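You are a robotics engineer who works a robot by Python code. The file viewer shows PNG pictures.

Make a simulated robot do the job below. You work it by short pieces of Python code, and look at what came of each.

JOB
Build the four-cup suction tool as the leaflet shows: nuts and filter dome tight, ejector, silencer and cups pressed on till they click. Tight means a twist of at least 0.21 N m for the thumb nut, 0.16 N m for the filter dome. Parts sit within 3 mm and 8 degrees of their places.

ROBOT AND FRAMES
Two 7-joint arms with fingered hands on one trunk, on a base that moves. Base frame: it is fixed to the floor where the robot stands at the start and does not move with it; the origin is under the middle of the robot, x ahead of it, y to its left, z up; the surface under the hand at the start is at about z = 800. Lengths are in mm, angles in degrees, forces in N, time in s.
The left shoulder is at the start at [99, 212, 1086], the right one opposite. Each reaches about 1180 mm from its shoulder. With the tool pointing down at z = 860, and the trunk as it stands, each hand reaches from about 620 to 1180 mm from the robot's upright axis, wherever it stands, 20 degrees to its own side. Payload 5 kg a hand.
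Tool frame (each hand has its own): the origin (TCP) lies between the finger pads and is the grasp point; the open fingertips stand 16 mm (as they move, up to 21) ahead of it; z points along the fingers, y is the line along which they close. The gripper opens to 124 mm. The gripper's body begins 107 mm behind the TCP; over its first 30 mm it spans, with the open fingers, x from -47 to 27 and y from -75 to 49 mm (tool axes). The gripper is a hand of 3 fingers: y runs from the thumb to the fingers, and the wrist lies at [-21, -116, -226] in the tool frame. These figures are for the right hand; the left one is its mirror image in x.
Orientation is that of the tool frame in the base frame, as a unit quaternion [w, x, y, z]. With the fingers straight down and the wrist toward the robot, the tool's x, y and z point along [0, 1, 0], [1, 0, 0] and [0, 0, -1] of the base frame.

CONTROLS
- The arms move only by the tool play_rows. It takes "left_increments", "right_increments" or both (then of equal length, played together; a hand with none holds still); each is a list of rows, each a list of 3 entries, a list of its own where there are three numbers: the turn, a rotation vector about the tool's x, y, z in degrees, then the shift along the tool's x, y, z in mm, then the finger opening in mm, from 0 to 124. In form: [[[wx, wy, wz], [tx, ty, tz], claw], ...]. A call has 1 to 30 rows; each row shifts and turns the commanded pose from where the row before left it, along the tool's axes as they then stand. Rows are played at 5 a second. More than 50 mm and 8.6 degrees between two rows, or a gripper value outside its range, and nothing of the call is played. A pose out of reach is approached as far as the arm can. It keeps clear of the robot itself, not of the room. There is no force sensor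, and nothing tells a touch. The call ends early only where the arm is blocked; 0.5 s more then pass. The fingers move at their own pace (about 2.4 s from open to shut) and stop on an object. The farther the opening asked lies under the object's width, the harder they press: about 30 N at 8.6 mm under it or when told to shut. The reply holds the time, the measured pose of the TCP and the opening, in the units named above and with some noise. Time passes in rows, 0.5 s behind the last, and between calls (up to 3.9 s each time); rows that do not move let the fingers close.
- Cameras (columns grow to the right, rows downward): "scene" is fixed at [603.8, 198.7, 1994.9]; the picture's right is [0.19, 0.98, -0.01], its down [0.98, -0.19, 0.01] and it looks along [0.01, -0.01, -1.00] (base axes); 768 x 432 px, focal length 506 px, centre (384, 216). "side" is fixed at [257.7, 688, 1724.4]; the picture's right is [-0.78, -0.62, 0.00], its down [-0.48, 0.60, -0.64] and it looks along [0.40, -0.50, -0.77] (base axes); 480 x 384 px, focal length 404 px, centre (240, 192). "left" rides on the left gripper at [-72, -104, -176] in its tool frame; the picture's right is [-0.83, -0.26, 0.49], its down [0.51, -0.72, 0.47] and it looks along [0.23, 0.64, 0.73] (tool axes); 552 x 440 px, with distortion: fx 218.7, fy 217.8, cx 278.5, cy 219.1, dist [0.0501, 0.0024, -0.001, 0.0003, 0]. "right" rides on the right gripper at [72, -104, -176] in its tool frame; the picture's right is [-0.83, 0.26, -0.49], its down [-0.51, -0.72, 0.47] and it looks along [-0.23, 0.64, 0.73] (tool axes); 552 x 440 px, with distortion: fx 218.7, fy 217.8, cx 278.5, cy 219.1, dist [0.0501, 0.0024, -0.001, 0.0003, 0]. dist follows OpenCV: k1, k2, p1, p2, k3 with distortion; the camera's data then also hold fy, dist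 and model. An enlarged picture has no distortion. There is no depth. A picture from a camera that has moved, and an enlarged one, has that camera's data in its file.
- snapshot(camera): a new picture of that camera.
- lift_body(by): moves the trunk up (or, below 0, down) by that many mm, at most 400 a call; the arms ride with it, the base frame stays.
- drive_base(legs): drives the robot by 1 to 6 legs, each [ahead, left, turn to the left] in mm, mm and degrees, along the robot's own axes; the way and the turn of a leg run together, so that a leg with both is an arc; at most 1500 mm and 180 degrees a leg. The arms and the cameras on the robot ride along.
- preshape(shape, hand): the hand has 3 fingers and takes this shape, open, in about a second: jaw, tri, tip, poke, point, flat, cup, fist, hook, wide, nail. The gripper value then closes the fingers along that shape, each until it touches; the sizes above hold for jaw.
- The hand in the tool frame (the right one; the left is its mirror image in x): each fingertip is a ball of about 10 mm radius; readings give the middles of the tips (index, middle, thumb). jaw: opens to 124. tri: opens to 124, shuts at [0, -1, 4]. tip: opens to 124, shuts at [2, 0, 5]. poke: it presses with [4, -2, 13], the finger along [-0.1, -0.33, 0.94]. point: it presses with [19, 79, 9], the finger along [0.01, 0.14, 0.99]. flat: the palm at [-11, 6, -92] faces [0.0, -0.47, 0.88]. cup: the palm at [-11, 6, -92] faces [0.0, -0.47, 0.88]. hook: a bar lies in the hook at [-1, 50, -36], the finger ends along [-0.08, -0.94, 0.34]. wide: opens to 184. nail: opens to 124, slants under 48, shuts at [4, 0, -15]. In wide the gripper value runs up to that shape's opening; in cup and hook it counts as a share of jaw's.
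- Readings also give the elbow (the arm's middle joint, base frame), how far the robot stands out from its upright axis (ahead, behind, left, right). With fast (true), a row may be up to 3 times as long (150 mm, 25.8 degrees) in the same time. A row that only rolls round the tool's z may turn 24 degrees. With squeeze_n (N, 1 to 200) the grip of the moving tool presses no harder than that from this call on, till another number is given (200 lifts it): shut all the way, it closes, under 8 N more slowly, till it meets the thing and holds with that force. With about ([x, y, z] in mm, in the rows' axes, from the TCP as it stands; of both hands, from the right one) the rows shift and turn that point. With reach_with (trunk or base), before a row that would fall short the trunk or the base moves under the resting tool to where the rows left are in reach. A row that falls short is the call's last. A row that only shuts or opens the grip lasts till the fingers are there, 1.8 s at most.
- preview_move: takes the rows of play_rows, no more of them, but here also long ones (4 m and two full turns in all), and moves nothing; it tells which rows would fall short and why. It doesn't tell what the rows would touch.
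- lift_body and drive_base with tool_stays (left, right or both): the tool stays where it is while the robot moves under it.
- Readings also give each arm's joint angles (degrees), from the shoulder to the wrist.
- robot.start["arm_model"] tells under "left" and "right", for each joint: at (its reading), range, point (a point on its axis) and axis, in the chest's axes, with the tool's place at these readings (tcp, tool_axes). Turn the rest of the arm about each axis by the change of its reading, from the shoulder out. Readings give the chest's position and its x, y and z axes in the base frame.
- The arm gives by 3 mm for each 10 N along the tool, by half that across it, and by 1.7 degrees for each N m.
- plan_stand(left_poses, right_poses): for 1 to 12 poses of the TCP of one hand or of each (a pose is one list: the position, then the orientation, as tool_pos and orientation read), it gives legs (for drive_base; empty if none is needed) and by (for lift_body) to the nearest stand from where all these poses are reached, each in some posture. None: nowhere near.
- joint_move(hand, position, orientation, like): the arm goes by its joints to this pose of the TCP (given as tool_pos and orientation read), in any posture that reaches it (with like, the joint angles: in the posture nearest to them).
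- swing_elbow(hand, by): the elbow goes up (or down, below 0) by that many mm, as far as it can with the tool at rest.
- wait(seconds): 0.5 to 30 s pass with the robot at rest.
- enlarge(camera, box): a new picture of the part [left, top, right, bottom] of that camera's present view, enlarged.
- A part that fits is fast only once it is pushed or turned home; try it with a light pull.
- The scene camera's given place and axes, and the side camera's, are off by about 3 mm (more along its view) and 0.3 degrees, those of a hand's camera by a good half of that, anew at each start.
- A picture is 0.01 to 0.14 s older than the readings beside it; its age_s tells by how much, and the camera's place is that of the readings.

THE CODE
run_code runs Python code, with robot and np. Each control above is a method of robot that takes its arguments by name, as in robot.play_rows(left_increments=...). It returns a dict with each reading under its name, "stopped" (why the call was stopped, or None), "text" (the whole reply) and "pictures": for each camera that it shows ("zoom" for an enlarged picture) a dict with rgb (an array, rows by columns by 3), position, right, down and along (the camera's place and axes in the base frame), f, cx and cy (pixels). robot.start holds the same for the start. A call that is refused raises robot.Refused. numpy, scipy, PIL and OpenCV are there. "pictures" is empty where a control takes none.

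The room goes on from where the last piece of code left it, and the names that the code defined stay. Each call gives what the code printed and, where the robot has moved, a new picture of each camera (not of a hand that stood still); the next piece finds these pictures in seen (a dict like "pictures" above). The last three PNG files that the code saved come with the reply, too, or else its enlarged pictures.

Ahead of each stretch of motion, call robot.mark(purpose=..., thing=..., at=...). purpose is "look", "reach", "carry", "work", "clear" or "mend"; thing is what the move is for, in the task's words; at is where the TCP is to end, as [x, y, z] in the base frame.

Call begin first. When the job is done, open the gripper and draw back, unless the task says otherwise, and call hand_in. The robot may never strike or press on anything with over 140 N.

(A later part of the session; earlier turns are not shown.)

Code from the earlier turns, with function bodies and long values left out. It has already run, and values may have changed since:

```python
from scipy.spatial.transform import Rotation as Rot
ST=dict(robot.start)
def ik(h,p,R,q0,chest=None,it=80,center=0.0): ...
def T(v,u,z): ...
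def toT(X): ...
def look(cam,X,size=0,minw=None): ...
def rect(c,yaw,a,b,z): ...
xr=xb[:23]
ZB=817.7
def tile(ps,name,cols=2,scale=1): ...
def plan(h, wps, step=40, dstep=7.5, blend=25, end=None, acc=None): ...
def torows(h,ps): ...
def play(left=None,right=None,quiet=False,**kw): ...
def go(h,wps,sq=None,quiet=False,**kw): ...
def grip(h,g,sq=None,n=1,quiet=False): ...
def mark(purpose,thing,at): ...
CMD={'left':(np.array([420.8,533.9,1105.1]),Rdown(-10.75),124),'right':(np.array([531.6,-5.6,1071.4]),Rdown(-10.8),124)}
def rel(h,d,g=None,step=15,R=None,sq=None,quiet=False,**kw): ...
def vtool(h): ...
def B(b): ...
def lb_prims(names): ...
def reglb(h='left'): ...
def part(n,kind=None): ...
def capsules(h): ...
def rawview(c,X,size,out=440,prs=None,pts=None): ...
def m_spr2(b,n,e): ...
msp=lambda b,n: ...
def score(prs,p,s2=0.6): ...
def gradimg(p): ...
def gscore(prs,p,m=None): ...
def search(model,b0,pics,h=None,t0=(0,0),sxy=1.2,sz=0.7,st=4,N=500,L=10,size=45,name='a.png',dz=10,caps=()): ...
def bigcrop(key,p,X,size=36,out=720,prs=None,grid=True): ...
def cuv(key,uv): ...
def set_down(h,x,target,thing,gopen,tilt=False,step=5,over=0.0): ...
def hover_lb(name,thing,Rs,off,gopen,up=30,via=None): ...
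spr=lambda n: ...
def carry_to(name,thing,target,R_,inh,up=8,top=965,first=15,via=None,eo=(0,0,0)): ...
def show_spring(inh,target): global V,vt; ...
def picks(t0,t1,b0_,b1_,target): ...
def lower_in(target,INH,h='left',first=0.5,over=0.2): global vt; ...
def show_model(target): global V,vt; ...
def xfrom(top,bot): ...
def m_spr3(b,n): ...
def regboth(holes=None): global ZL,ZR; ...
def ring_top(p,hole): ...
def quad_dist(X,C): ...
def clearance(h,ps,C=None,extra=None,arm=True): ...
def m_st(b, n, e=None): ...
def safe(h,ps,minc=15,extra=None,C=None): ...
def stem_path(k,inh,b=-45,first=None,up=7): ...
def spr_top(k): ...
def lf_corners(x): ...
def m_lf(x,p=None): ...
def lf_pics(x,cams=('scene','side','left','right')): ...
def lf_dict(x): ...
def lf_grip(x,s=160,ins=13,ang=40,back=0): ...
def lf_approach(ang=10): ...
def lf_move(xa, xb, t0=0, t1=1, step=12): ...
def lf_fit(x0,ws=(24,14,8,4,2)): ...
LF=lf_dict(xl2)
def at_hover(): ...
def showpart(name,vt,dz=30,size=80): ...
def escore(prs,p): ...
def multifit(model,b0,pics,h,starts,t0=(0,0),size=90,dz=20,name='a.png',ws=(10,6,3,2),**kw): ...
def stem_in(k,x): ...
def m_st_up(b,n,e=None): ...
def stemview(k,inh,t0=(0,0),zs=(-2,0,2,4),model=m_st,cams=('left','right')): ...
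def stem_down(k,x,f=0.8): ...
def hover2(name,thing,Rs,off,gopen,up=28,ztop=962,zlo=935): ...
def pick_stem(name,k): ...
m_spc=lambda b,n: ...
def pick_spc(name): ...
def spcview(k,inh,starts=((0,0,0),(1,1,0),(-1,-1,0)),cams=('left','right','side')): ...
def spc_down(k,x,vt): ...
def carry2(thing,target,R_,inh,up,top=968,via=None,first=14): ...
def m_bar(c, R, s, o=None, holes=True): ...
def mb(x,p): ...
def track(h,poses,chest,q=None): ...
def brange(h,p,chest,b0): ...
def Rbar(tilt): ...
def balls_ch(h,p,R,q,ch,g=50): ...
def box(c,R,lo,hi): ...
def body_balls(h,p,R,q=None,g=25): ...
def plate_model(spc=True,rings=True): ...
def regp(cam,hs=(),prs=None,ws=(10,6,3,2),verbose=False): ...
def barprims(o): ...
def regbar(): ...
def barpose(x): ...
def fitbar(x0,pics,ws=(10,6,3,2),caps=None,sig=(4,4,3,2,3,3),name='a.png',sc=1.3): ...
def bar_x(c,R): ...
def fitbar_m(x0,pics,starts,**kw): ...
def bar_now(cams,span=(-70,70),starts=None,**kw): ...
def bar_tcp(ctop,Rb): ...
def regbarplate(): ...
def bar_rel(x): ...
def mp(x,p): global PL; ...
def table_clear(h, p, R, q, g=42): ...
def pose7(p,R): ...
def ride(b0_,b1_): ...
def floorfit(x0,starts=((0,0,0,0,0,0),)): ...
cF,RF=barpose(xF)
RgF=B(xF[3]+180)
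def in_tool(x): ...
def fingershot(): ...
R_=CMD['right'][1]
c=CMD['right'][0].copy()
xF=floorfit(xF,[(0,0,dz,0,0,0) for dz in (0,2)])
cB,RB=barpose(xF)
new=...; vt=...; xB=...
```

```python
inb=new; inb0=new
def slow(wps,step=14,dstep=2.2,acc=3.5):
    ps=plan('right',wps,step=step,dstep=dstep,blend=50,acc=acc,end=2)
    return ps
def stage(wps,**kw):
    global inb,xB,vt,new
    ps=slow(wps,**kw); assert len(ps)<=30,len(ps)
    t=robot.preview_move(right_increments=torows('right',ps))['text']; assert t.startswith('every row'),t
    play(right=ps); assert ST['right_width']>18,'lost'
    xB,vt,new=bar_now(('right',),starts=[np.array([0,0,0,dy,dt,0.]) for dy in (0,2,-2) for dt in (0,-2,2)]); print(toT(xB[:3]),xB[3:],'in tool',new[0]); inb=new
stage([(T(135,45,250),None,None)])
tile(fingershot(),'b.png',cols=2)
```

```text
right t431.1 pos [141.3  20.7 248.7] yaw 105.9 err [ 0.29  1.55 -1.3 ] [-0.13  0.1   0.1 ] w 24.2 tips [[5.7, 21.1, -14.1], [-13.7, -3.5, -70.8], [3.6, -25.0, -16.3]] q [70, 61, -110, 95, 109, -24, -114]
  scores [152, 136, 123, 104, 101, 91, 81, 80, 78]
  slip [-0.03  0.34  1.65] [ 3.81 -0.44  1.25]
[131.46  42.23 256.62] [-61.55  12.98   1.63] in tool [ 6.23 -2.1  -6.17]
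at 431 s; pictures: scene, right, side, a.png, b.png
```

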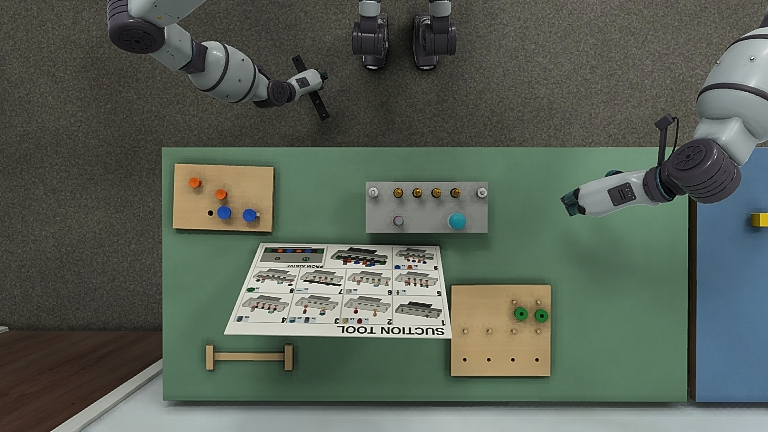

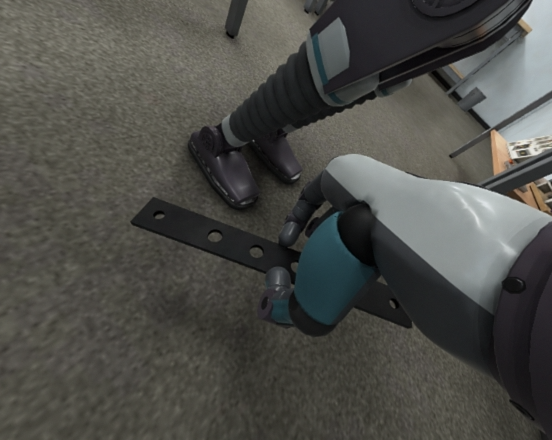

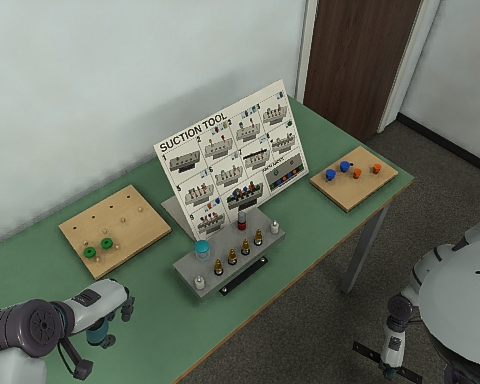

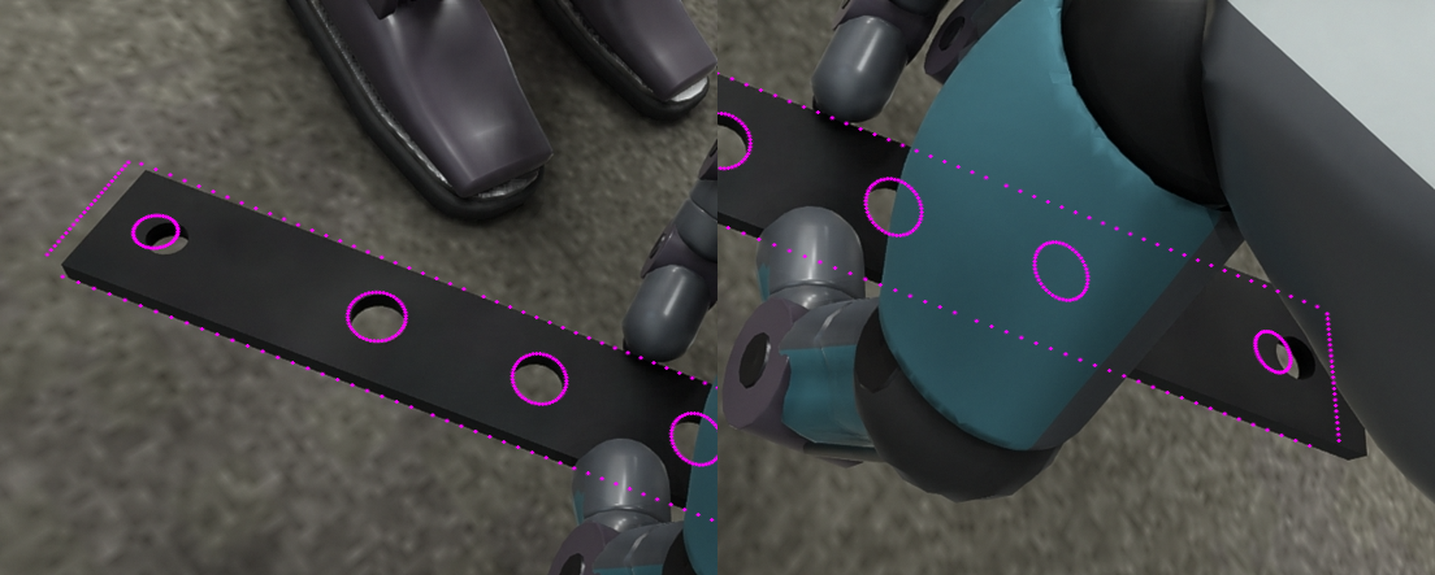

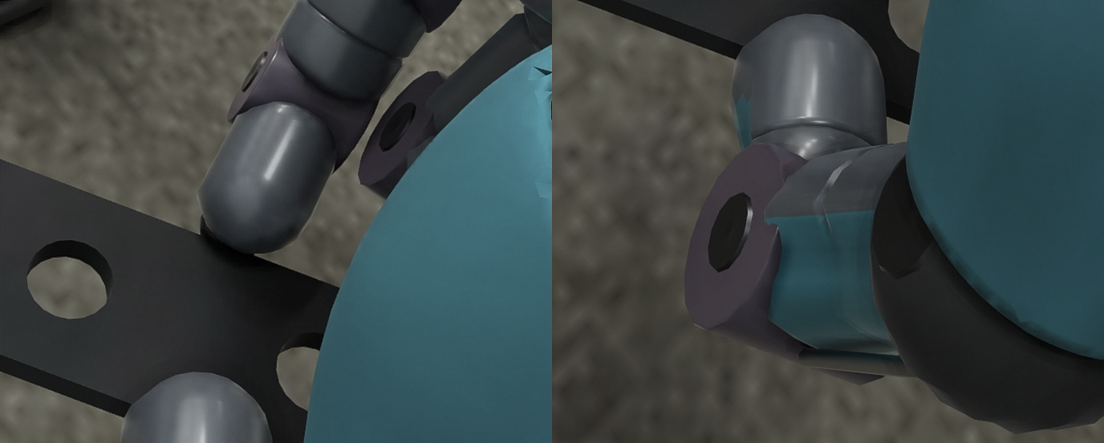

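```python
inb=inb0
xB,vt,new=bar_now(('right',),starts=[np.array([0,0,0,dy,dt,0.]) for dy in (0,2,-2) for dt in (4,6,8,10)]); print(toT(xB[:3]),xB[3:],'in tool',new[0],inb0[0])
for nm,(c_,R_b) in (('old',inb0),('new',new)):
    print(nm,'tips in bar frame',(np.array(ST['right_fingertips'])[[0,2]]-c_)@R_b)
```

```text
scores [277, 277, 277, 276, 276, 276, 276, 276, 274, 274, 273, 272]
  slip [0.2  0.03 1.06] [ 7.27  0.14 -0.21]
[131.39  41.85 257.2 ] [-63.05  16.39   2.51] in tool [ 6.46 -2.42 -6.76] [ 6.26 -2.45 -7.82]
old tips in bar frame [[-23.78   1.73   5.08]
 [ 22.21   3.84   8.92]]
new tips in bar frame [[-23.81   2.75   5.73]
 [ 22.16   5.52   9.37]]
at 431 s; pictures: a.png
```

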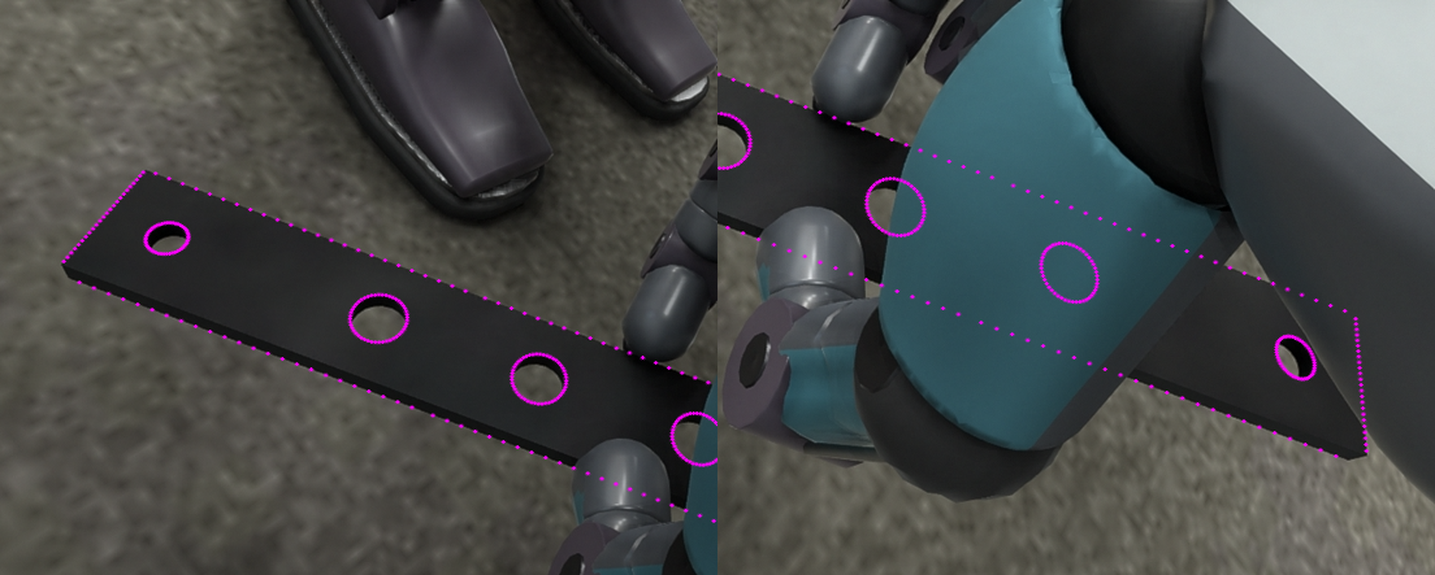

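```python
print('board',xr,[toT(a[1]).round() for a in rect(xr[0:2],xr[2],xr[3],xr[4],ZB)])
PROP=T(470,105,812)
def trip(b=180):
    return plan('right',[(T(150,10,430),B(120),None),(T(205,-35,862),B(150),None),(T(440,90,852),B(b),None),(PROP+[0,0,22],None,None,30),(PROP+[0,0,2],None,None,9)],step=75,dstep=9,blend=110,acc=20,end=4)
save=CMD['right']; qq=np.array(ST['right_joint angles'],float)
dn=plan('right',[(T(115,52,48),None,None,36),(T(113,52,-5),None,None,9)],blend=10,acc=14)
for p,R,g_ in dn: qq,e=ik('right',p,R,qq)
CMD['right']=dn[-1]; tr=trip(); CMD['right']=save; prev=dn[-1]
for p,R,g_ in tr:
    q_=qq; qq,e=ik('right',p,R,qq); ends=[toT(p+R@np.array([s*134,0,-4.])) for s in (1,-1)]
    print(toT(p).round(),round(np.linalg.norm(p-prev[0])),np.round(qq).astype(int),round(e,1),'dq',round(np.abs(qq-q_).max()),'table',round(table_clear('right',p,R,qq)),'ends v',[round(e_[0]) for e_ in ends]); prev=(p,)
print(robot.preview_move(right_increments=torows('right',[dn[-1]]+tr))['text'])
```

```text
board [ 500.83 -172.78  -12.63   75.08  115.06  817.52  485.34 -268.75   24.13    9.49    4.46  456.98 -222.93  494.14 -168.52  844.76   11.44  536.49 -168.88
  553.46 -113.19  844.84   14.92] [array([ 445., -189.,  818.]), array([ 595., -194.,  818.]), array([603.,  36., 818.]), array([453.,  41., 818.])]
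[114.  50.  11.] 16 [  49   31  -88   39  132  -39 -154] 0.1 dq 8 table 166 ends v [-5, 234]
[117.  47.  46.] 36 [  51   38  -92   52  129  -34 -147] 0.0 dq 13 table 161 ends v [-2, 237]
[122.  42. 102.] 56 [  55   46  -97   67  125  -30 -138] 0.0 dq 15 table 154 ends v [3, 241]
[128.  35. 174.] 73 [  62   54 -103   81  118  -27 -128] 0.0 dq 15 table 146 ends v [10, 247]
[135.  28. 248.] 75 [  70   61 -109   94  111  -27 -119] 0.0 dq 12 table 137 ends v [17, 252]
[141.  20. 322.] 75 [  77   69 -112  104  105  -29 -111] 0.0 dq 11 table 128 ends v [24, 258]
[148.  13. 396.] 75 [  82   76 -112  114  100  -34 -106] 0.0 dq 9 table 118 ends v [31, 264]
[156.   6. 470.] 75 [  88   83 -110  122   99  -43 -104] 0.0 dq 8 table 92 ends v [43, 268]
[165.  -2. 544.] 75 [  93   89 -107  128   99  -53 -104] 0.0 dq 11 table 74 ends v [59, 270]
[174. -10. 618.] 75 [  98   93 -102  133  103  -65 -106] 0.0 dq 11 table 65 ends v [76, 272]
[183. -17. 692.] 75 [ 103   97  -96  137  108  -76 -107] 0.0 dq 11 table 94 ends v [94, 273]
[193. -25. 765.] 75 [ 108   99  -89  139  115  -87 -107] 0.0 dq 11 table 144 ends v [113, 273]
[224. -20. 832.] 73 [ 113   94  -82  137  123  -97 -106] 0.0 dq 10 table 122 ends v [156, 291]
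[274.   2. 857.] 61 [ 116   84  -79  133  125 -103 -106] 0.1 dq 10 table 87 ends v [225, 323]
[340.  37. 856.] 74 [ 116   72  -79  126  123 -106 -108] 0.0 dq 12 table 46 ends v [310, 369]
[396.  67. 854.] 64 [ 117   63  -80  119  122 -110 -112] 0.1 dq 9 table 39 ends v [383, 409]
[434.  87. 851.] 44 [ 117   57  -80  114  120 -113 -115] 0.0 dq 6 table 35 ends v [433, 436]
[459.  99. 841.] 29 [ 117   54  -81  110  118 -113 -117] 0.0 dq 4 table 25 ends v [459, 459]
[469. 104. 831.] 15 [ 117   53  -81  108  117 -113 -117] 0.0 dq 2 table 15 ends v [469, 469]
[470. 105. 822.] 9 [ 116   53  -81  108  116 -112 -118] 0.1 dq 1 table 6 ends v [470, 470]
[470. 105. 814.] 8 [ 115   53  -82  108  116 -112 -118] 0.1 dq 1 table -2 ends v [470, 470]
every row is in reach
right fingertips at the last pose, as now bent (base frame): [[461.0, 16.0, 827.0], [488.0, 30.0, 883.0], [507.0, 9.0, 828.0]]
at 431 s; pictures: scene, side
```

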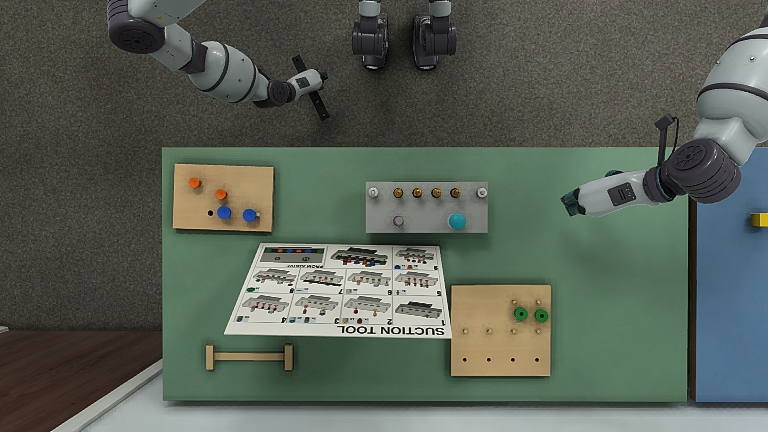

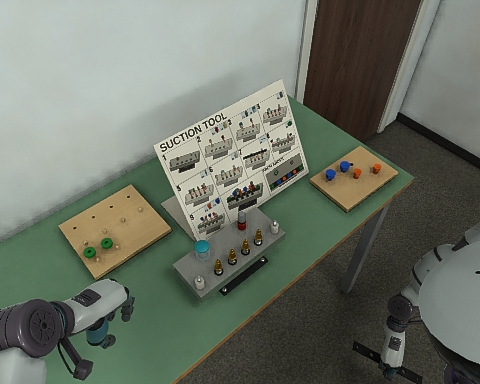

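```python
PROP=T(474,88,812)
def trip():
    return plan('right',[(T(150,0,430),B(112),None),(T(225,-120,868),B(58),None),(T(450,45,856),B(4),None),(PROP+[0,0,22],B(0),None,30),(PROP+[0,0,2],None,None,9)],step=75,dstep=11,blend=110,acc=20,end=4)
qq=np.array(ST['right_joint angles'],float)
for p,R,g_ in dn: qq,e=ik('right',p,R,qq)
CMD['right']=dn[-1]; tr=trip(); CMD['right']=save; prev=dn[-1]
for p,R,g_ in tr+[(T(500,250,950),B(0),0),(T(515,393,950),B(0),0),(T(515,393,900),B(0),0)]:
    q_=qq; qq,e=ik('right',p,R,qq); ends=[toT(p+R@np.array([s*134,0,-4.])) for s in (1,-1)]
    print(toT(p).round(),round(np.linalg.norm(p-prev[0])),np.round(qq).astype(int),round(e,1),'dq',round(np.abs(qq-q_).max()),'table',round(table_clear('right',p,R,qq)),'ends',[(round(e_[0]),round(e_[1])) for e_ in ends]); prev=(p,)
print(robot.preview_move(right_increments=torows('right',[dn[-1]]+tr+[(T(500,250,950),B(0),0),(T(515,393,950),B(0),0),(T(515,393,900),B(0),0)]))['text'])
```

```text
[114.  50.  10.] 15 [  49   31  -88   39  132  -39 -154] 0.1 dq 8 table 166 ends [(-6, -9), (234, 110)]
[117.  46.  44.] 34 [  50   37  -91   51  130  -35 -148] 0.0 dq 12 table 162 ends [(-3, -12), (238, 105)]
[122.  40.  96.] 53 [  54   45  -95   65  126  -30 -139] 0.0 dq 14 table 156 ends [(1, -18), (243, 98)]
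[127.  32. 165.] 70 [  60   54 -101   79  121  -27 -130] 0.1 dq 14 table 149 ends [(6, -24), (249, 88)]
[134.  23. 236.] 73 [  66   61 -106   92  115  -25 -121] 0.0 dq 12 table 142 ends [(11, -31), (256, 78)]
[140.  15. 308.] 73 [  73   69 -109  102  110  -26 -113] 0.2 dq 11 table 135 ends [(17, -38), (263, 67)]
[146.   5. 380.] 73 [  78   76 -110  111  105  -29 -107] 0.2 dq 9 table 127 ends [(23, -46), (270, 56)]
[155.  -8. 451.] 73 [  82   84 -108  119  105  -33 -103] 0.0 dq 8 table 118 ends [(29, -53), (281, 36)]
[166. -25. 521.] 73 [  86   93 -106  125  108  -35  -99] 0.0 dq 9 table 118 ends [(34, -50), (297, 0)]
[177. -44. 590.] 73 [  89  102 -102  129  113  -38  -95] 0.0 dq 9 table 124 ends [(43, -49), (311, -38)]
[189. -63. 659.] 73 [ 92 110 -97 133 118 -42 -89] 0.0 dq 8 table 146 ends [(56, -48), (322, -77)]
[201. -82. 728.] 73 [ 95 118 -91 135 123 -45 -83] 0.0 dq 7 table 150 ends [(71, -48), (331, -116)]
[216. -99. 797.] 72 [ 97 123 -83 136 128 -49 -75] 0.0 dq 8 table 132 ends [(93, -45), (338, -152)]
[249. -94. 846.] 59 [ 95 124 -74 137 128 -46 -60] 0.0 dq 15 table 107 ends [(138, -19), (359, -170)]
[281. -77. 861.] 40 [ 90 123 -67 139 121 -39 -42] 0.2 dq 18 table 85 ends [(187, 18), (376, -172)]
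[323. -48. 863.] 51 [ 78 120 -56 141 106 -30 -14] 0.0 dq 28 table 57 ends [(247, 62), (399, -159)]
[367. -16. 860.] 55 [ 64 116 -41 143  81 -30  24] 0.2 dq 38 table 44 ends [(313, 107), (422, -138)]
[408.  15. 858.] 51 [ 59 103 -29 143  67 -48  45] 1.0 dq 22 table 42 ends [(376, 145), (441, -116)]
[438.  37. 856.] 37 [ 56  86 -19 142  61 -69  51] 0.0 dq 21 table 40 ends [(422, 170), (454, -96)]
[455.  56. 850.] 27 [ 60  73 -19 142  55 -82  52] 0.1 dq 14 table 34 ends [(448, 190), (463, -78)]
[468.  78. 839.] 28 [ 64  66 -24 141  50 -89  54] 0.1 dq 7 table 23 ends [(466, 212), (471, -56)]
[474.  87. 831.] 13 [ 65  64 -26 141  48 -91  55] 0.0 dq 2 table 15 ends [(474, 221), (474, -47)]
[474.  88. 822.] 9 [ 64  64 -26 141  47 -90  55] 0.1 dq 1 table 6 ends [(474, 222), (474, -46)]
[474.  88. 814.] 8 [ 63  64 -26 140  46 -89  55] 0.1 dq 1 table -2 ends [(474, 222), (474, -46)]
[500. 250. 950.] 213 [ 101   41  -47  136   53 -114   69] 0.1 dq 38 table 88 ends [(500, 384), (500, 116)]
[515. 393. 950.] 144 [ 113   26  -64  127   52 -114   82] 0.0 dq 16 table 132 ends [(515, 527), (515, 259)]
[515. 393. 900.] 50 [ 109   27  -67  128   47 -111   82] 0.0 dq 5 table 84 ends [(515, 527), (515, 259)]
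every row is in reach
right fingertips at the last pose, as now bent (base frame): [[602.0, 295.0, 912.0], [575.0, 281.0, 968.0], [557.0, 301.0, 913.0]]
at 431 s; pictures: scene, side
```

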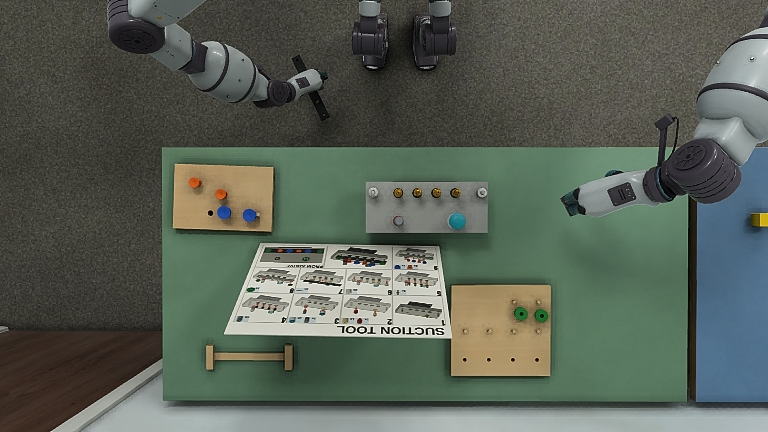

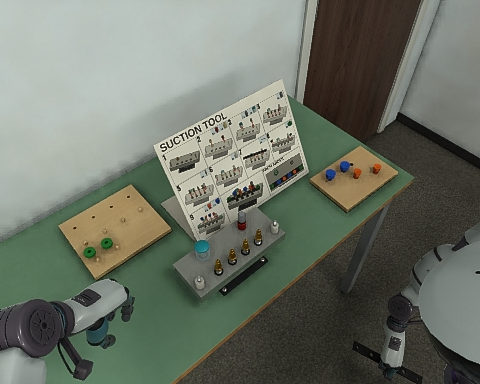

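```python
PROP=T(524,96,810); BP=150
def trip():
    return plan('right',[(T(150,10,430),B(119),None),(T(215,-50,872),B(130),None),(T(480,70,862),B(BP-2),None),(PROP+[0,0,24],B(BP),None,30),(PROP+[0,0,1],None,None,9)],step=75,dstep=9,blend=110,acc=20,end=4)
qq=np.array(ST['right_joint angles'],float)
for p,R,g_ in dn: qq,e=ik('right',p,R,qq)
CMD['right']=dn[-1]; tr=trip(); CMD['right']=save; prev=dn[-1]
for p,R,g_ in tr:
    q_=qq; qq,e=ik('right',p,R,qq); ends=[toT(p+R@np.array([s*134,0,-4.])) for s in (1,-1)]
    print(toT(p).round(),round(np.linalg.norm(p-prev[0])),np.round(qq).astype(int),round(e,1),'dq',round(np.abs(qq-q_).max()),'table',round(table_clear('right',p,R,qq)),'leaf',round(min(quad_dist(c_,LF)-r for c_,r in body_balls('right',p,R,qq,30))),'ends',[(round(e_[0]),round(e_[1])) for e_ in ends]); prev=(p,)
print(robot.preview_move(right_increments=torows('right',[dn[-1]]+tr))['text'])
```

```text
[114.  51.  10.] 15 [  49   31  -88   39  132  -39 -154] 0.1 dq 8 table 166 leaf 506 ends [(-6, -9), (234, 110)]
[117.  47.  44.] 34 [  51   37  -92   51  129  -35 -147] 0.0 dq 12 table 162 leaf 503 ends [(-3, -13), (237, 108)]
[122.  42.  96.] 53 [  55   45  -96   65  125  -30 -139] 0.0 dq 14 table 155 leaf 496 ends [(2, -19), (241, 103)]
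[127.  36. 165.] 70 [  61   53 -103   80  119  -27 -129] 0.1 dq 14 table 147 leaf 467 ends [(9, -26), (246, 97)]
[134.  29. 237.] 73 [  68   60 -108   92  113  -26 -120] 0.0 dq 12 table 139 leaf 438 ends [(15, -34), (252, 91)]
[140.  22. 309.] 73 [  75   67 -111  103  106  -28 -112] 0.2 dq 11 table 130 leaf 422 ends [(22, -42), (258, 85)]
[146.  14. 381.] 73 [  81   75 -112  112  101  -33 -106] 0.2 dq 9 table 121 leaf 397 ends [(29, -50), (264, 79)]
[154.   6. 452.] 73 [  86   82 -111  120  100  -39 -103] 0.0 dq 8 table 101 leaf 364 ends [(38, -60), (271, 72)]
[164.  -3. 524.] 73 [  91   88 -108  126  101  -48 -103] 0.0 dq 8 table 84 leaf 338 ends [(49, -72), (278, 67)]
[174. -12. 595.] 73 [  95   94 -103  131  104  -57 -103] 0.0 dq 9 table 72 leaf 324 ends [(62, -86), (286, 61)]
[185. -22. 666.] 73 [ 100   99  -98  135  109  -66 -102] 0.0 dq 9 table 88 leaf 323 ends [(75, -99), (295, 55)]
[195. -32. 737.] 73 [ 105  102  -91  137  115  -76 -102] 0.0 dq 10 table 131 leaf 335 ends [(88, -112), (303, 48)]
[211. -39. 807.] 72 [ 109  103  -84  137  122  -85 -100] 0.0 dq 9 table 140 leaf 353 ends [(106, -122), (315, 45)]
[258. -28. 858.] 71 [113  96 -78 133 127 -92 -95] 0.0 dq 7 table 110 leaf 330 ends [(159, -118), (357, 62)]
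[324.  -1. 868.] 72 [114  85 -76 126 127 -95 -93] 0.0 dq 11 table 67 leaf 266 ends [(233, -99), (414, 98)]
[389.  29. 865.] 72 [115  74 -76 119 126 -98 -94] 0.0 dq 10 table 50 leaf 199 ends [(306, -76), (472, 134)]
[442.  53. 863.] 58 [ 115   66  -76  112  124 -101  -96] 0.0 dq 8 table 47 leaf 147 ends [(366, -57), (518, 163)]
[478.  69. 860.] 39 [ 116   61  -77  106  123 -102  -97] 0.0 dq 5 table 44 leaf 113 ends [(406, -44), (549, 183)]
[501.  82. 849.] 29 [ 116   58  -77  103  122 -103  -99] 0.0 dq 4 table 33 leaf 87 ends [(432, -32), (570, 197)]
[519.  93. 836.] 25 [ 115   55  -78  100  121 -103 -100] 0.0 dq 3 table 20 leaf 65 ends [(452, -23), (587, 209)]
[524.  96. 828.] 10 [ 115   54  -78   99  120 -102 -101] 0.1 dq 1 table 12 leaf 57 ends [(457, -20), (591, 212)]
[524.  96. 819.] 9 [ 114   54  -78   99  120 -102 -101] 0.1 dq 1 table 3 leaf 52 ends [(457, -20), (591, 212)]
[524.  96. 811.] 8 [ 114   54  -79   99  119 -102 -102] 0.1 dq 1 table -5 leaf 48 ends [(457, -20), (591, 212)]
every row is in reach
right fingertips at the last pose, as now bent (base frame): [[515.0, 9.0, 824.0], [545.0, 7.0, 880.0], [551.0, -20.0, 825.0]]
at 431 s; pictures: scene, side
```

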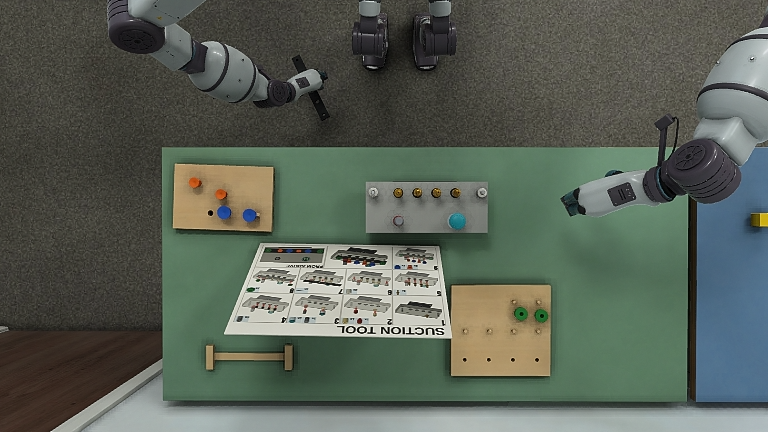

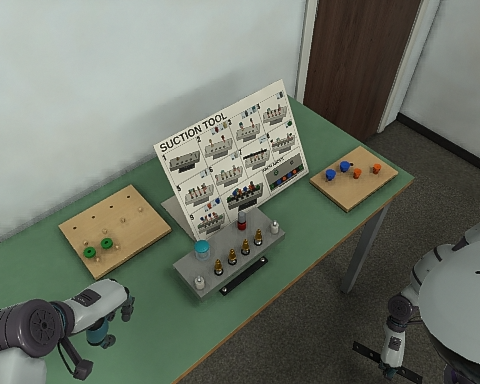

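```python
dn=plan('right',[(T(117,52,50),None,None,36),(T(115,52,-3),None,None,9)],blend=10,acc=14)
play(right=dn)
x0=np.r_[CMD['right'][0][:2]+RgF[:2,:2]@np.array([6.4,-2.4]),6.2,-63,0,0]
xF=floorfit(x0,[np.r_[RF[:,1]*s,dy,0,0] for s in (-3,0,3) for dy in (-2,0,2)]); it=in_tool(xF)
```

```text
right t434.4 pos [121.7  29.4  -2.1] yaw 106.0 err [-0.96 -0.34  0.9 ] [0.08 0.24 0.21] w 22.7 tips [[5.3, 20.5, -13.6], [-13.7, -3.5, -70.8], [4.4, -23.7, -15.5]] q [48, 28, -85, 33, 131, -41, -156]
  scores [280, 280, 280, 280, 280, 280, 280, 280, 156]
[110.87  46.22   6.04] [-61.99   0.04   0.04]
bar top centre in tool [ 6.2  -2.44 -7.8 ] rot [ 0.18 -0.25 -1.46] vt-cmd [ 0.13 -0.85  1.23]
at 434 s; pictures: scene, right, side, a.png
```

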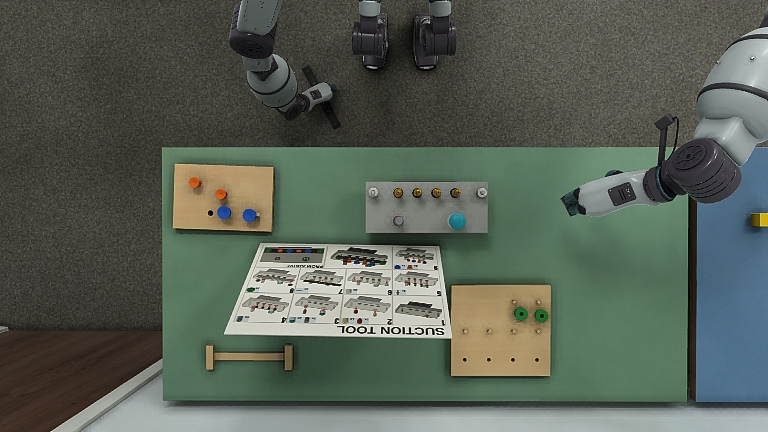

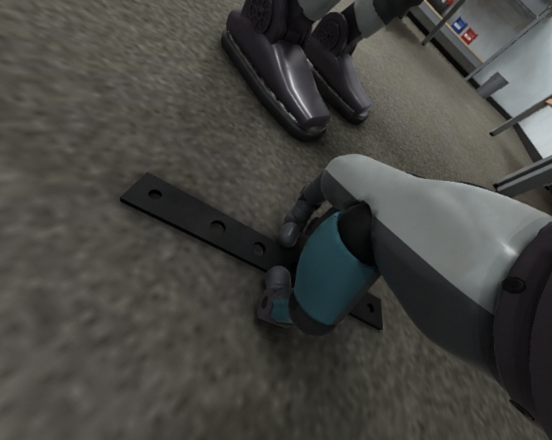

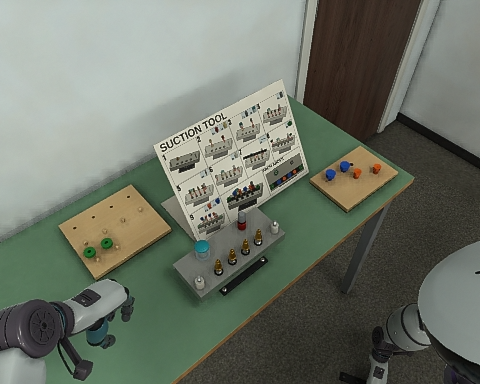

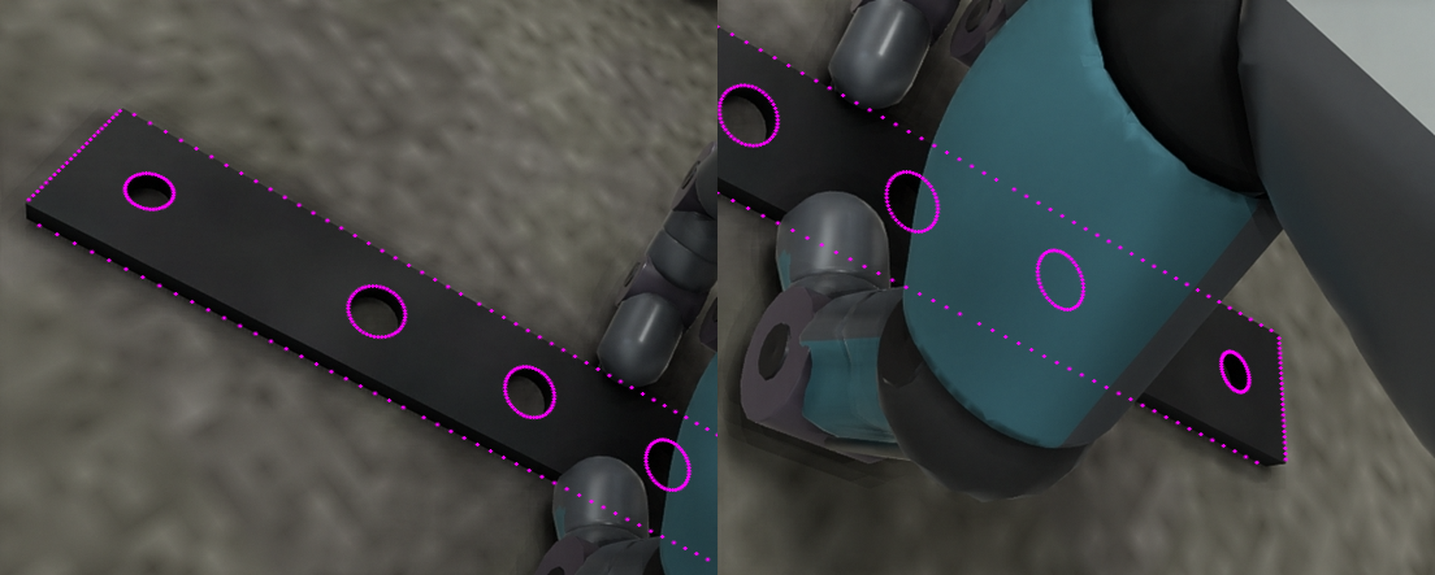

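```python
grip('right',38,quiet=True)
xF=floorfit(xF); it=in_tool(xF); vt=vtool('right'); cF,RF=barpose(xF)
Rn=B(xF[3]+180)@Rot.from_euler('x',-1.2,degrees=True).as_matrix(); Rn=Rn@vt[1].T@CMD['right'][1]
d=vt[1]@(it-np.array([3.8,-0.8,-11.6]))
go('right',[(CMD['right'][0]+d*[1,1,0]+[0,0,-0.5],Rn,None,2),(CMD['right'][0]+d+[0,0,-0.6],None,None,1.5)],blend=0.5)
xF=floorfit(xF); it=in_tool(xF)
```

```text
scores [314]
[110.5   46.91   6.86] [-62.02   0.01   0.07]
bar top centre in tool [ 6.13 -2.51 -9.78] rot [-0.14 -0.26 -1.36] vt-cmd [-0.2  -0.09  0.05]
right t437.6 pos [121.   27.7  -5.8] yaw 106.9 err [ 0.12  0.24 -0.39] [-0.21  0.38 -0.22] w 38.8 tips [[4.2, 29.0, -14.7], [-13.6, -4.6, -56.8], [3.0, -29.0, -17.0]] q [48, 26, -84, 29, 132, -44, -160]
  scores [297]
[112.5   47.6    6.18] [-62.03   0.05   0.06]
bar top centre in tool [  3.44  -0.97 -11.12] rot [ 1.08 -0.24 -0.41] vt-cmd [1.41 0.55 0.48]
at 438 s; pictures: scene, right, side, a.png
```

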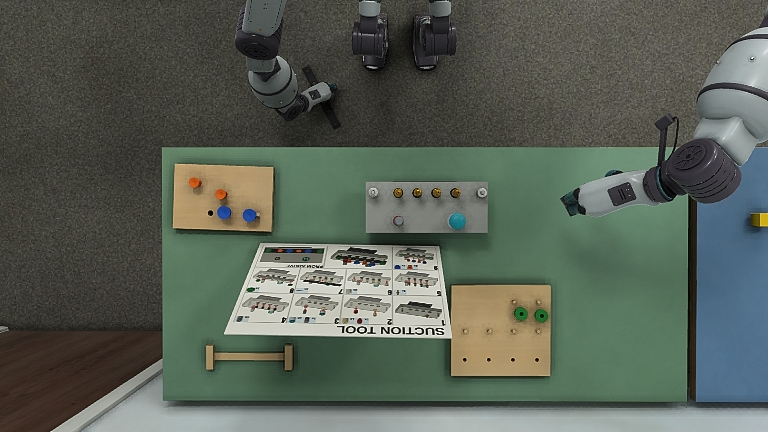

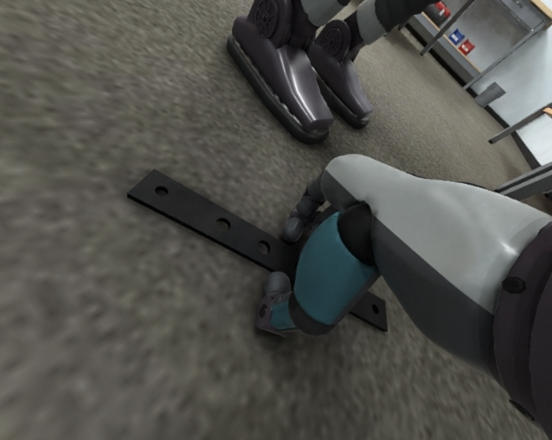

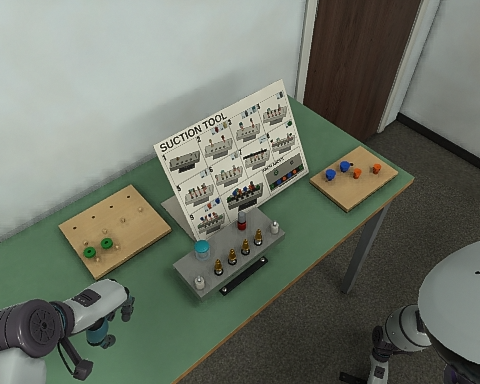

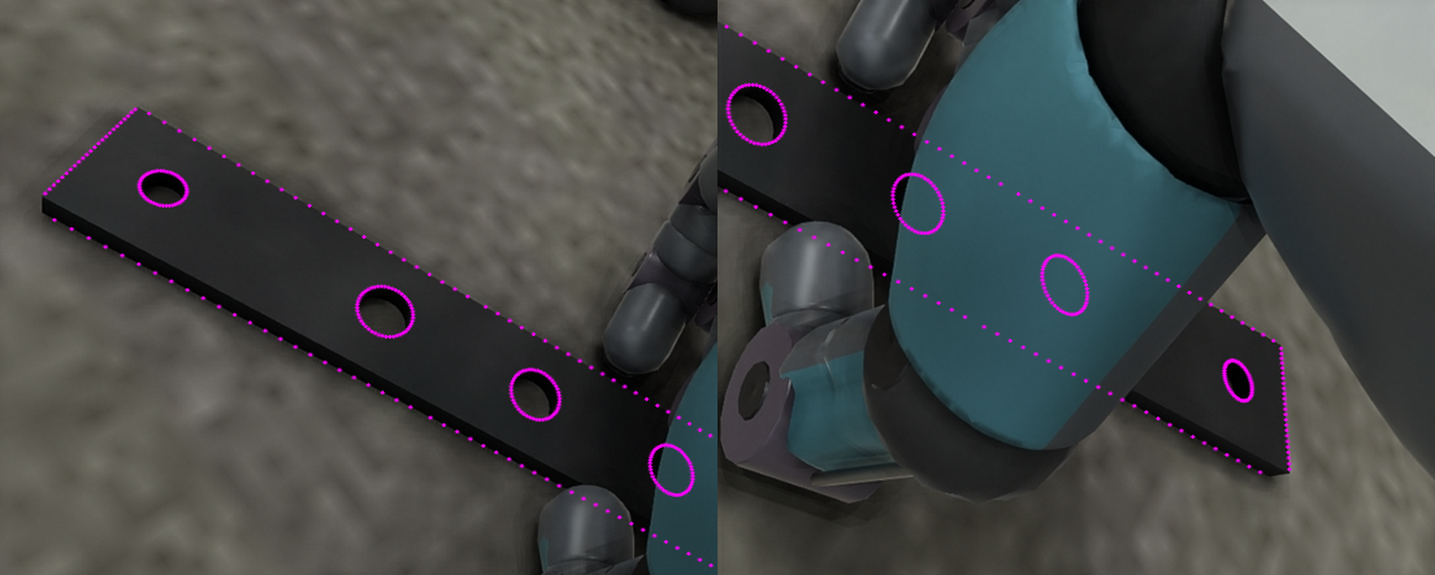

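```python
rel('right',[0,0,-0.9],step=1,quiet=True)
grip('right',0,sq=20,n=2)
xF=floorfit(xF); it=in_tool(xF)
PROP=T(537,98,811)
def trip():
    c=CMD['right'][0]
    return plan('right',[(c+[0,0,12],None,None,9),(T(150,10,430),B(120),None),(T(215,-50,885),B(131),None),(np.r_[PROP[:2],872]+T(-8,-3,0),B(BP),None),(PROP+[0,0,20],None,None,26),(PROP,None,None,10)],step=78,dstep=9,blend=110,acc=22,end=4)
tr=trip(); prev=CMD['right']
for p,R,g_ in tr:
    print(toT(p).round(),round(np.linalg.norm(p-prev[0])),round(np.degrees(Rot.from_matrix(R@prev[1].T).magnitude()),1),toT(p+R@np.array([138,0,0.])).round()); prev=(p,R)
print(robot.preview_move(right_increments=torows('right',tr))['text'][:200]); print(clearance('right',tr))
```

```text
right t439.1 pos [121.2  28.8  -5.8] yaw 106.9 err [0.32 1.34 0.51] [-0.21  0.38 -0.22] w 28.1 tips [[4.1, 21.4, -14.7], [-13.6, -4.6, -56.8], [3.2, -24.7, -16.1]] q [48, 26, -84, 29, 132, -44, -159]
  scores [270]
[110.13  46.92   6.67] [-62.07  -0.04   0.09]
bar top centre in tool [  3.85  -1.75 -11.15] rot [ 1.21 -0.32 -0.42] vt-cmd [-0.91  1.21  1.85]
[114.  49.   2.] 9 0.0 [ -8. -15.   2.]
[115.  49.  15.] 13 0.1 [ -7. -16.  15.]
[117.  45.  48.] 33 0.2 [ -4. -19.  48.]
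[122.  40. 102.] 54 0.3 [  0. -25. 102.]
[128.  34. 175.] 74 0.4 [  7. -33. 175.]
[135.  27. 251.] 77 0.5 [ 14. -40. 251.]
[141.  20. 327.] 77 0.5 [ 21. -48. 327.]
[149.  12. 404.] 77 0.5 [ 29. -57. 404.]
[158.   3. 479.] 77 1.3 [ 39. -68. 479.]
[168.  -6. 555.] 77 1.8 [ 52. -82. 555.]
[179. -16. 630.] 77 1.8 [ 65. -95. 630.]
[189. -26. 706.] 77 1.8 [  79. -109.  706.]
[200. -36. 781.] 77 1.8 [  92. -122.  781.]
[230. -37. 851.] 76 2.2 [ 125. -127.  851.]
[294. -13. 880.] 75 5.0 [ 198. -112.  880.]
[364.  19. 879.] 77 4.3 [276. -87. 879.]
[433.  51. 876.] 76 4.2 [352. -61. 876.]
[488.  76. 874.] 60 3.3 [414. -40. 874.]
[523.  92. 870.] 39 2.2 [453. -27. 870.]
[534.  97. 848.] 25 0.2 [465. -23. 848.]
[537.  98. 830.] 18 0.0 [468. -22. 830.]
[537.  98. 820.] 10 0.0 [468. -22. 820.]
[537.  98. 811.] 9 0.0 [468. -22. 811.]
every row is in reach
right fingertips at the last pose, as now bent (base frame): [[528.0, 10.0, 823.0], [560.0, 5.0, 865.0], [565.0, -20.0, 824.0]]
(np.float64(36.7), 22, 14)
at 439 s; pictures: scene, right, side, a.png
```

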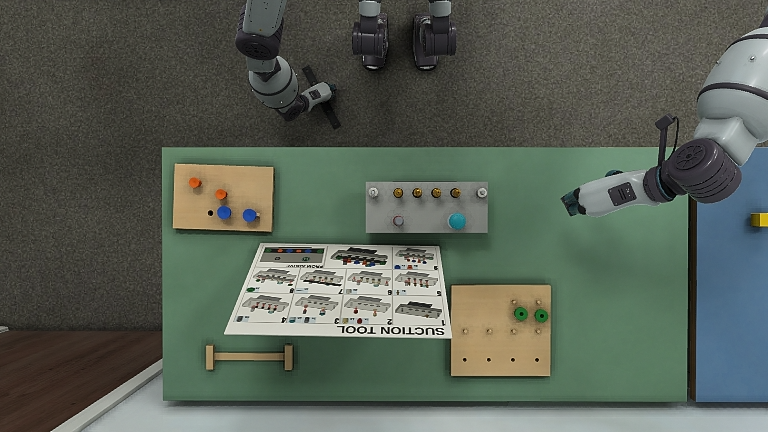

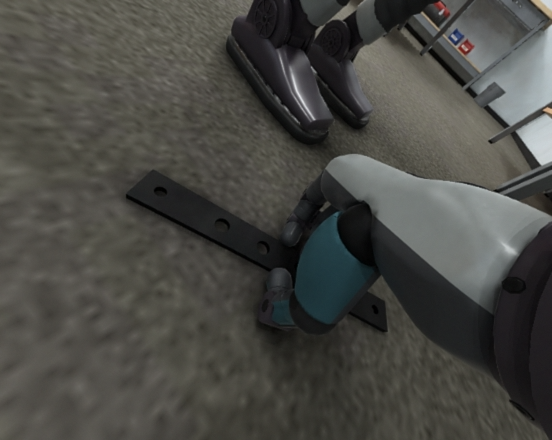

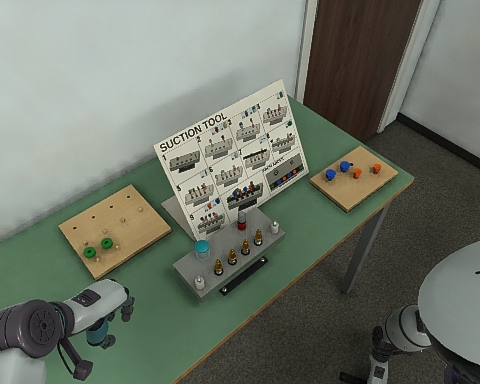

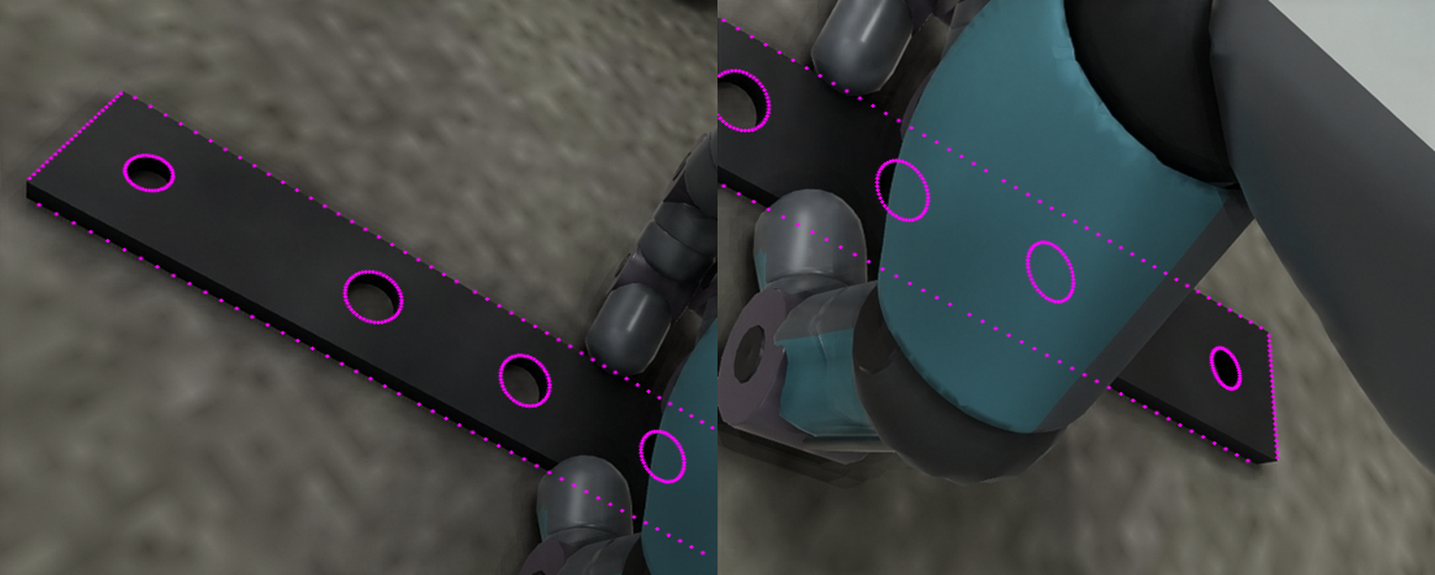

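```python
c=CMD['right'][0].copy(); R_=CMD['right'][1]
play(right=[(c+[0,0,0.6],R_,0)]*4)
xF=floorfit(xF); it=in_tool(xF)
```

```text
right t440.3 pos [120.   29.4  -5.6] yaw 107.1 err [-0.88  1.94  0.11] [-0.06  0.17  0.01] w 26.6 tips [[4.5, 23.4, -15.0], [-12.5, -3.7, -60.8], [3.5, -24.4, -16.5]] q [48, 26, -84, 29, 131, -44, -160]
  scores [292]
[112.12  46.46   6.24] [-61.83   0.21   0.07]
bar top centre in tool [  3.89  -1.23 -11.46] rot [ 1.15 -0.08 -0.31] vt-cmd [ 1.23 -0.06  0.53]
at 440 s; pictures: scene, side, a.png
```

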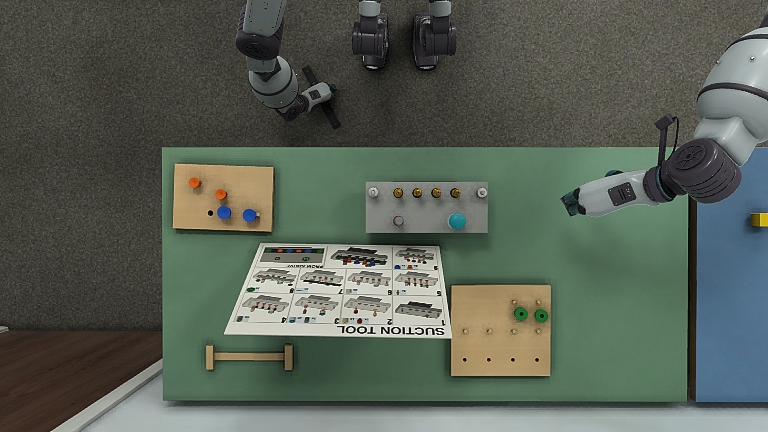

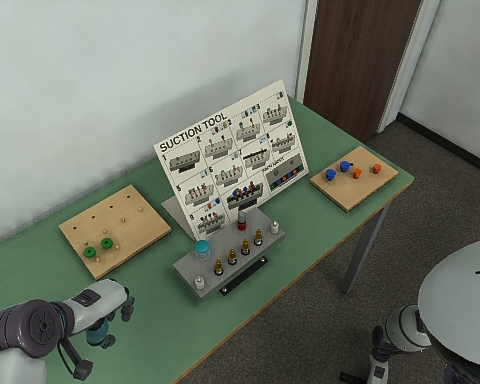

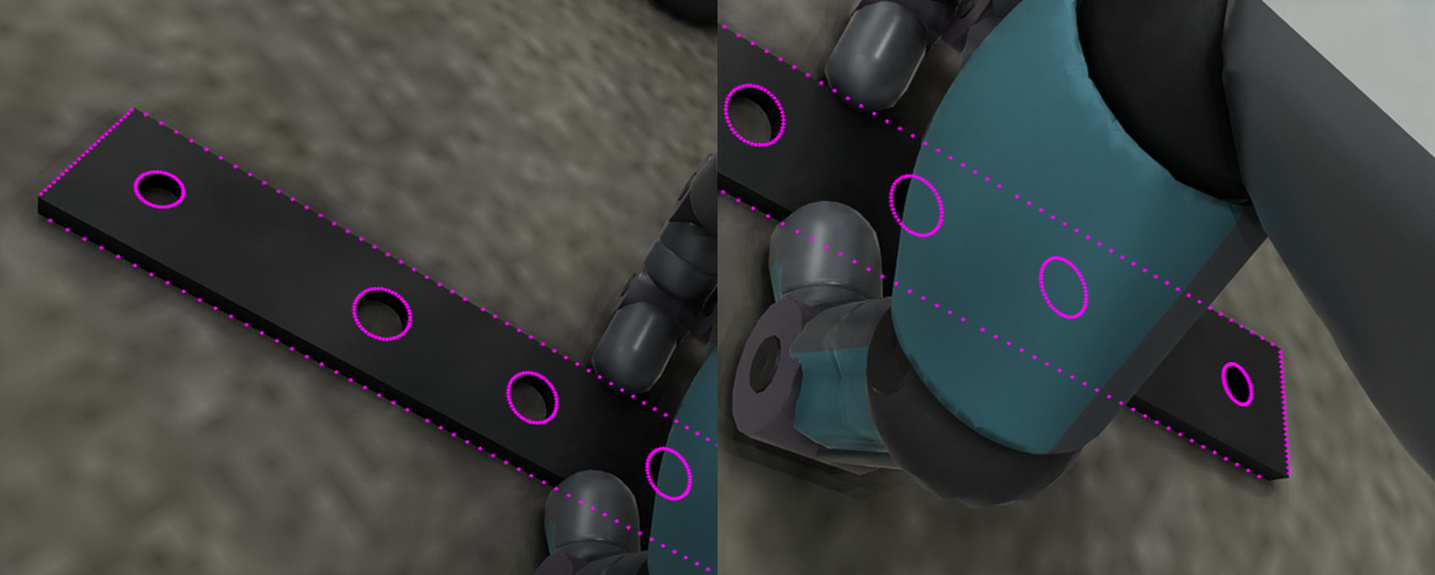

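```python
c=CMD['right'][0].copy()
play(right=[(c,R_,0)]*3)
tr=trip(); mark('mend','bar',PROP)
play(right=tr,fast=True)
tile([look('scene',PROP,420),look('side',PROP,420)],'a.png',cols=2,scale=1.4)
```

```text
right t440.9 pos [120.   29.4  -5.6] yaw 107.1 err [-0.88  1.94  0.11] [0.03 0.3  0.01] w 26.6 tips [[4.5, 23.4, -15.0], [-12.5, -3.7, -60.8], [3.5, -24.4, -16.5]] q [48, 26, -84, 28, 132, -45, -160]
right t446.1 pos [546.   -2.3 807.9] yaw 139.2 err [ 0.14  1.11 -3.1 ] [-0.05  0.1  -0.12] w 0.0 tips [[8.2, 4.8, -15.0], [-11.6, -5.2, -60.1], [4.0, -7.9, -17.2]] q [111, 52, -74, 97, 117, -104, -101]
at 446 s; pictures: scene, right, side, a.png
```

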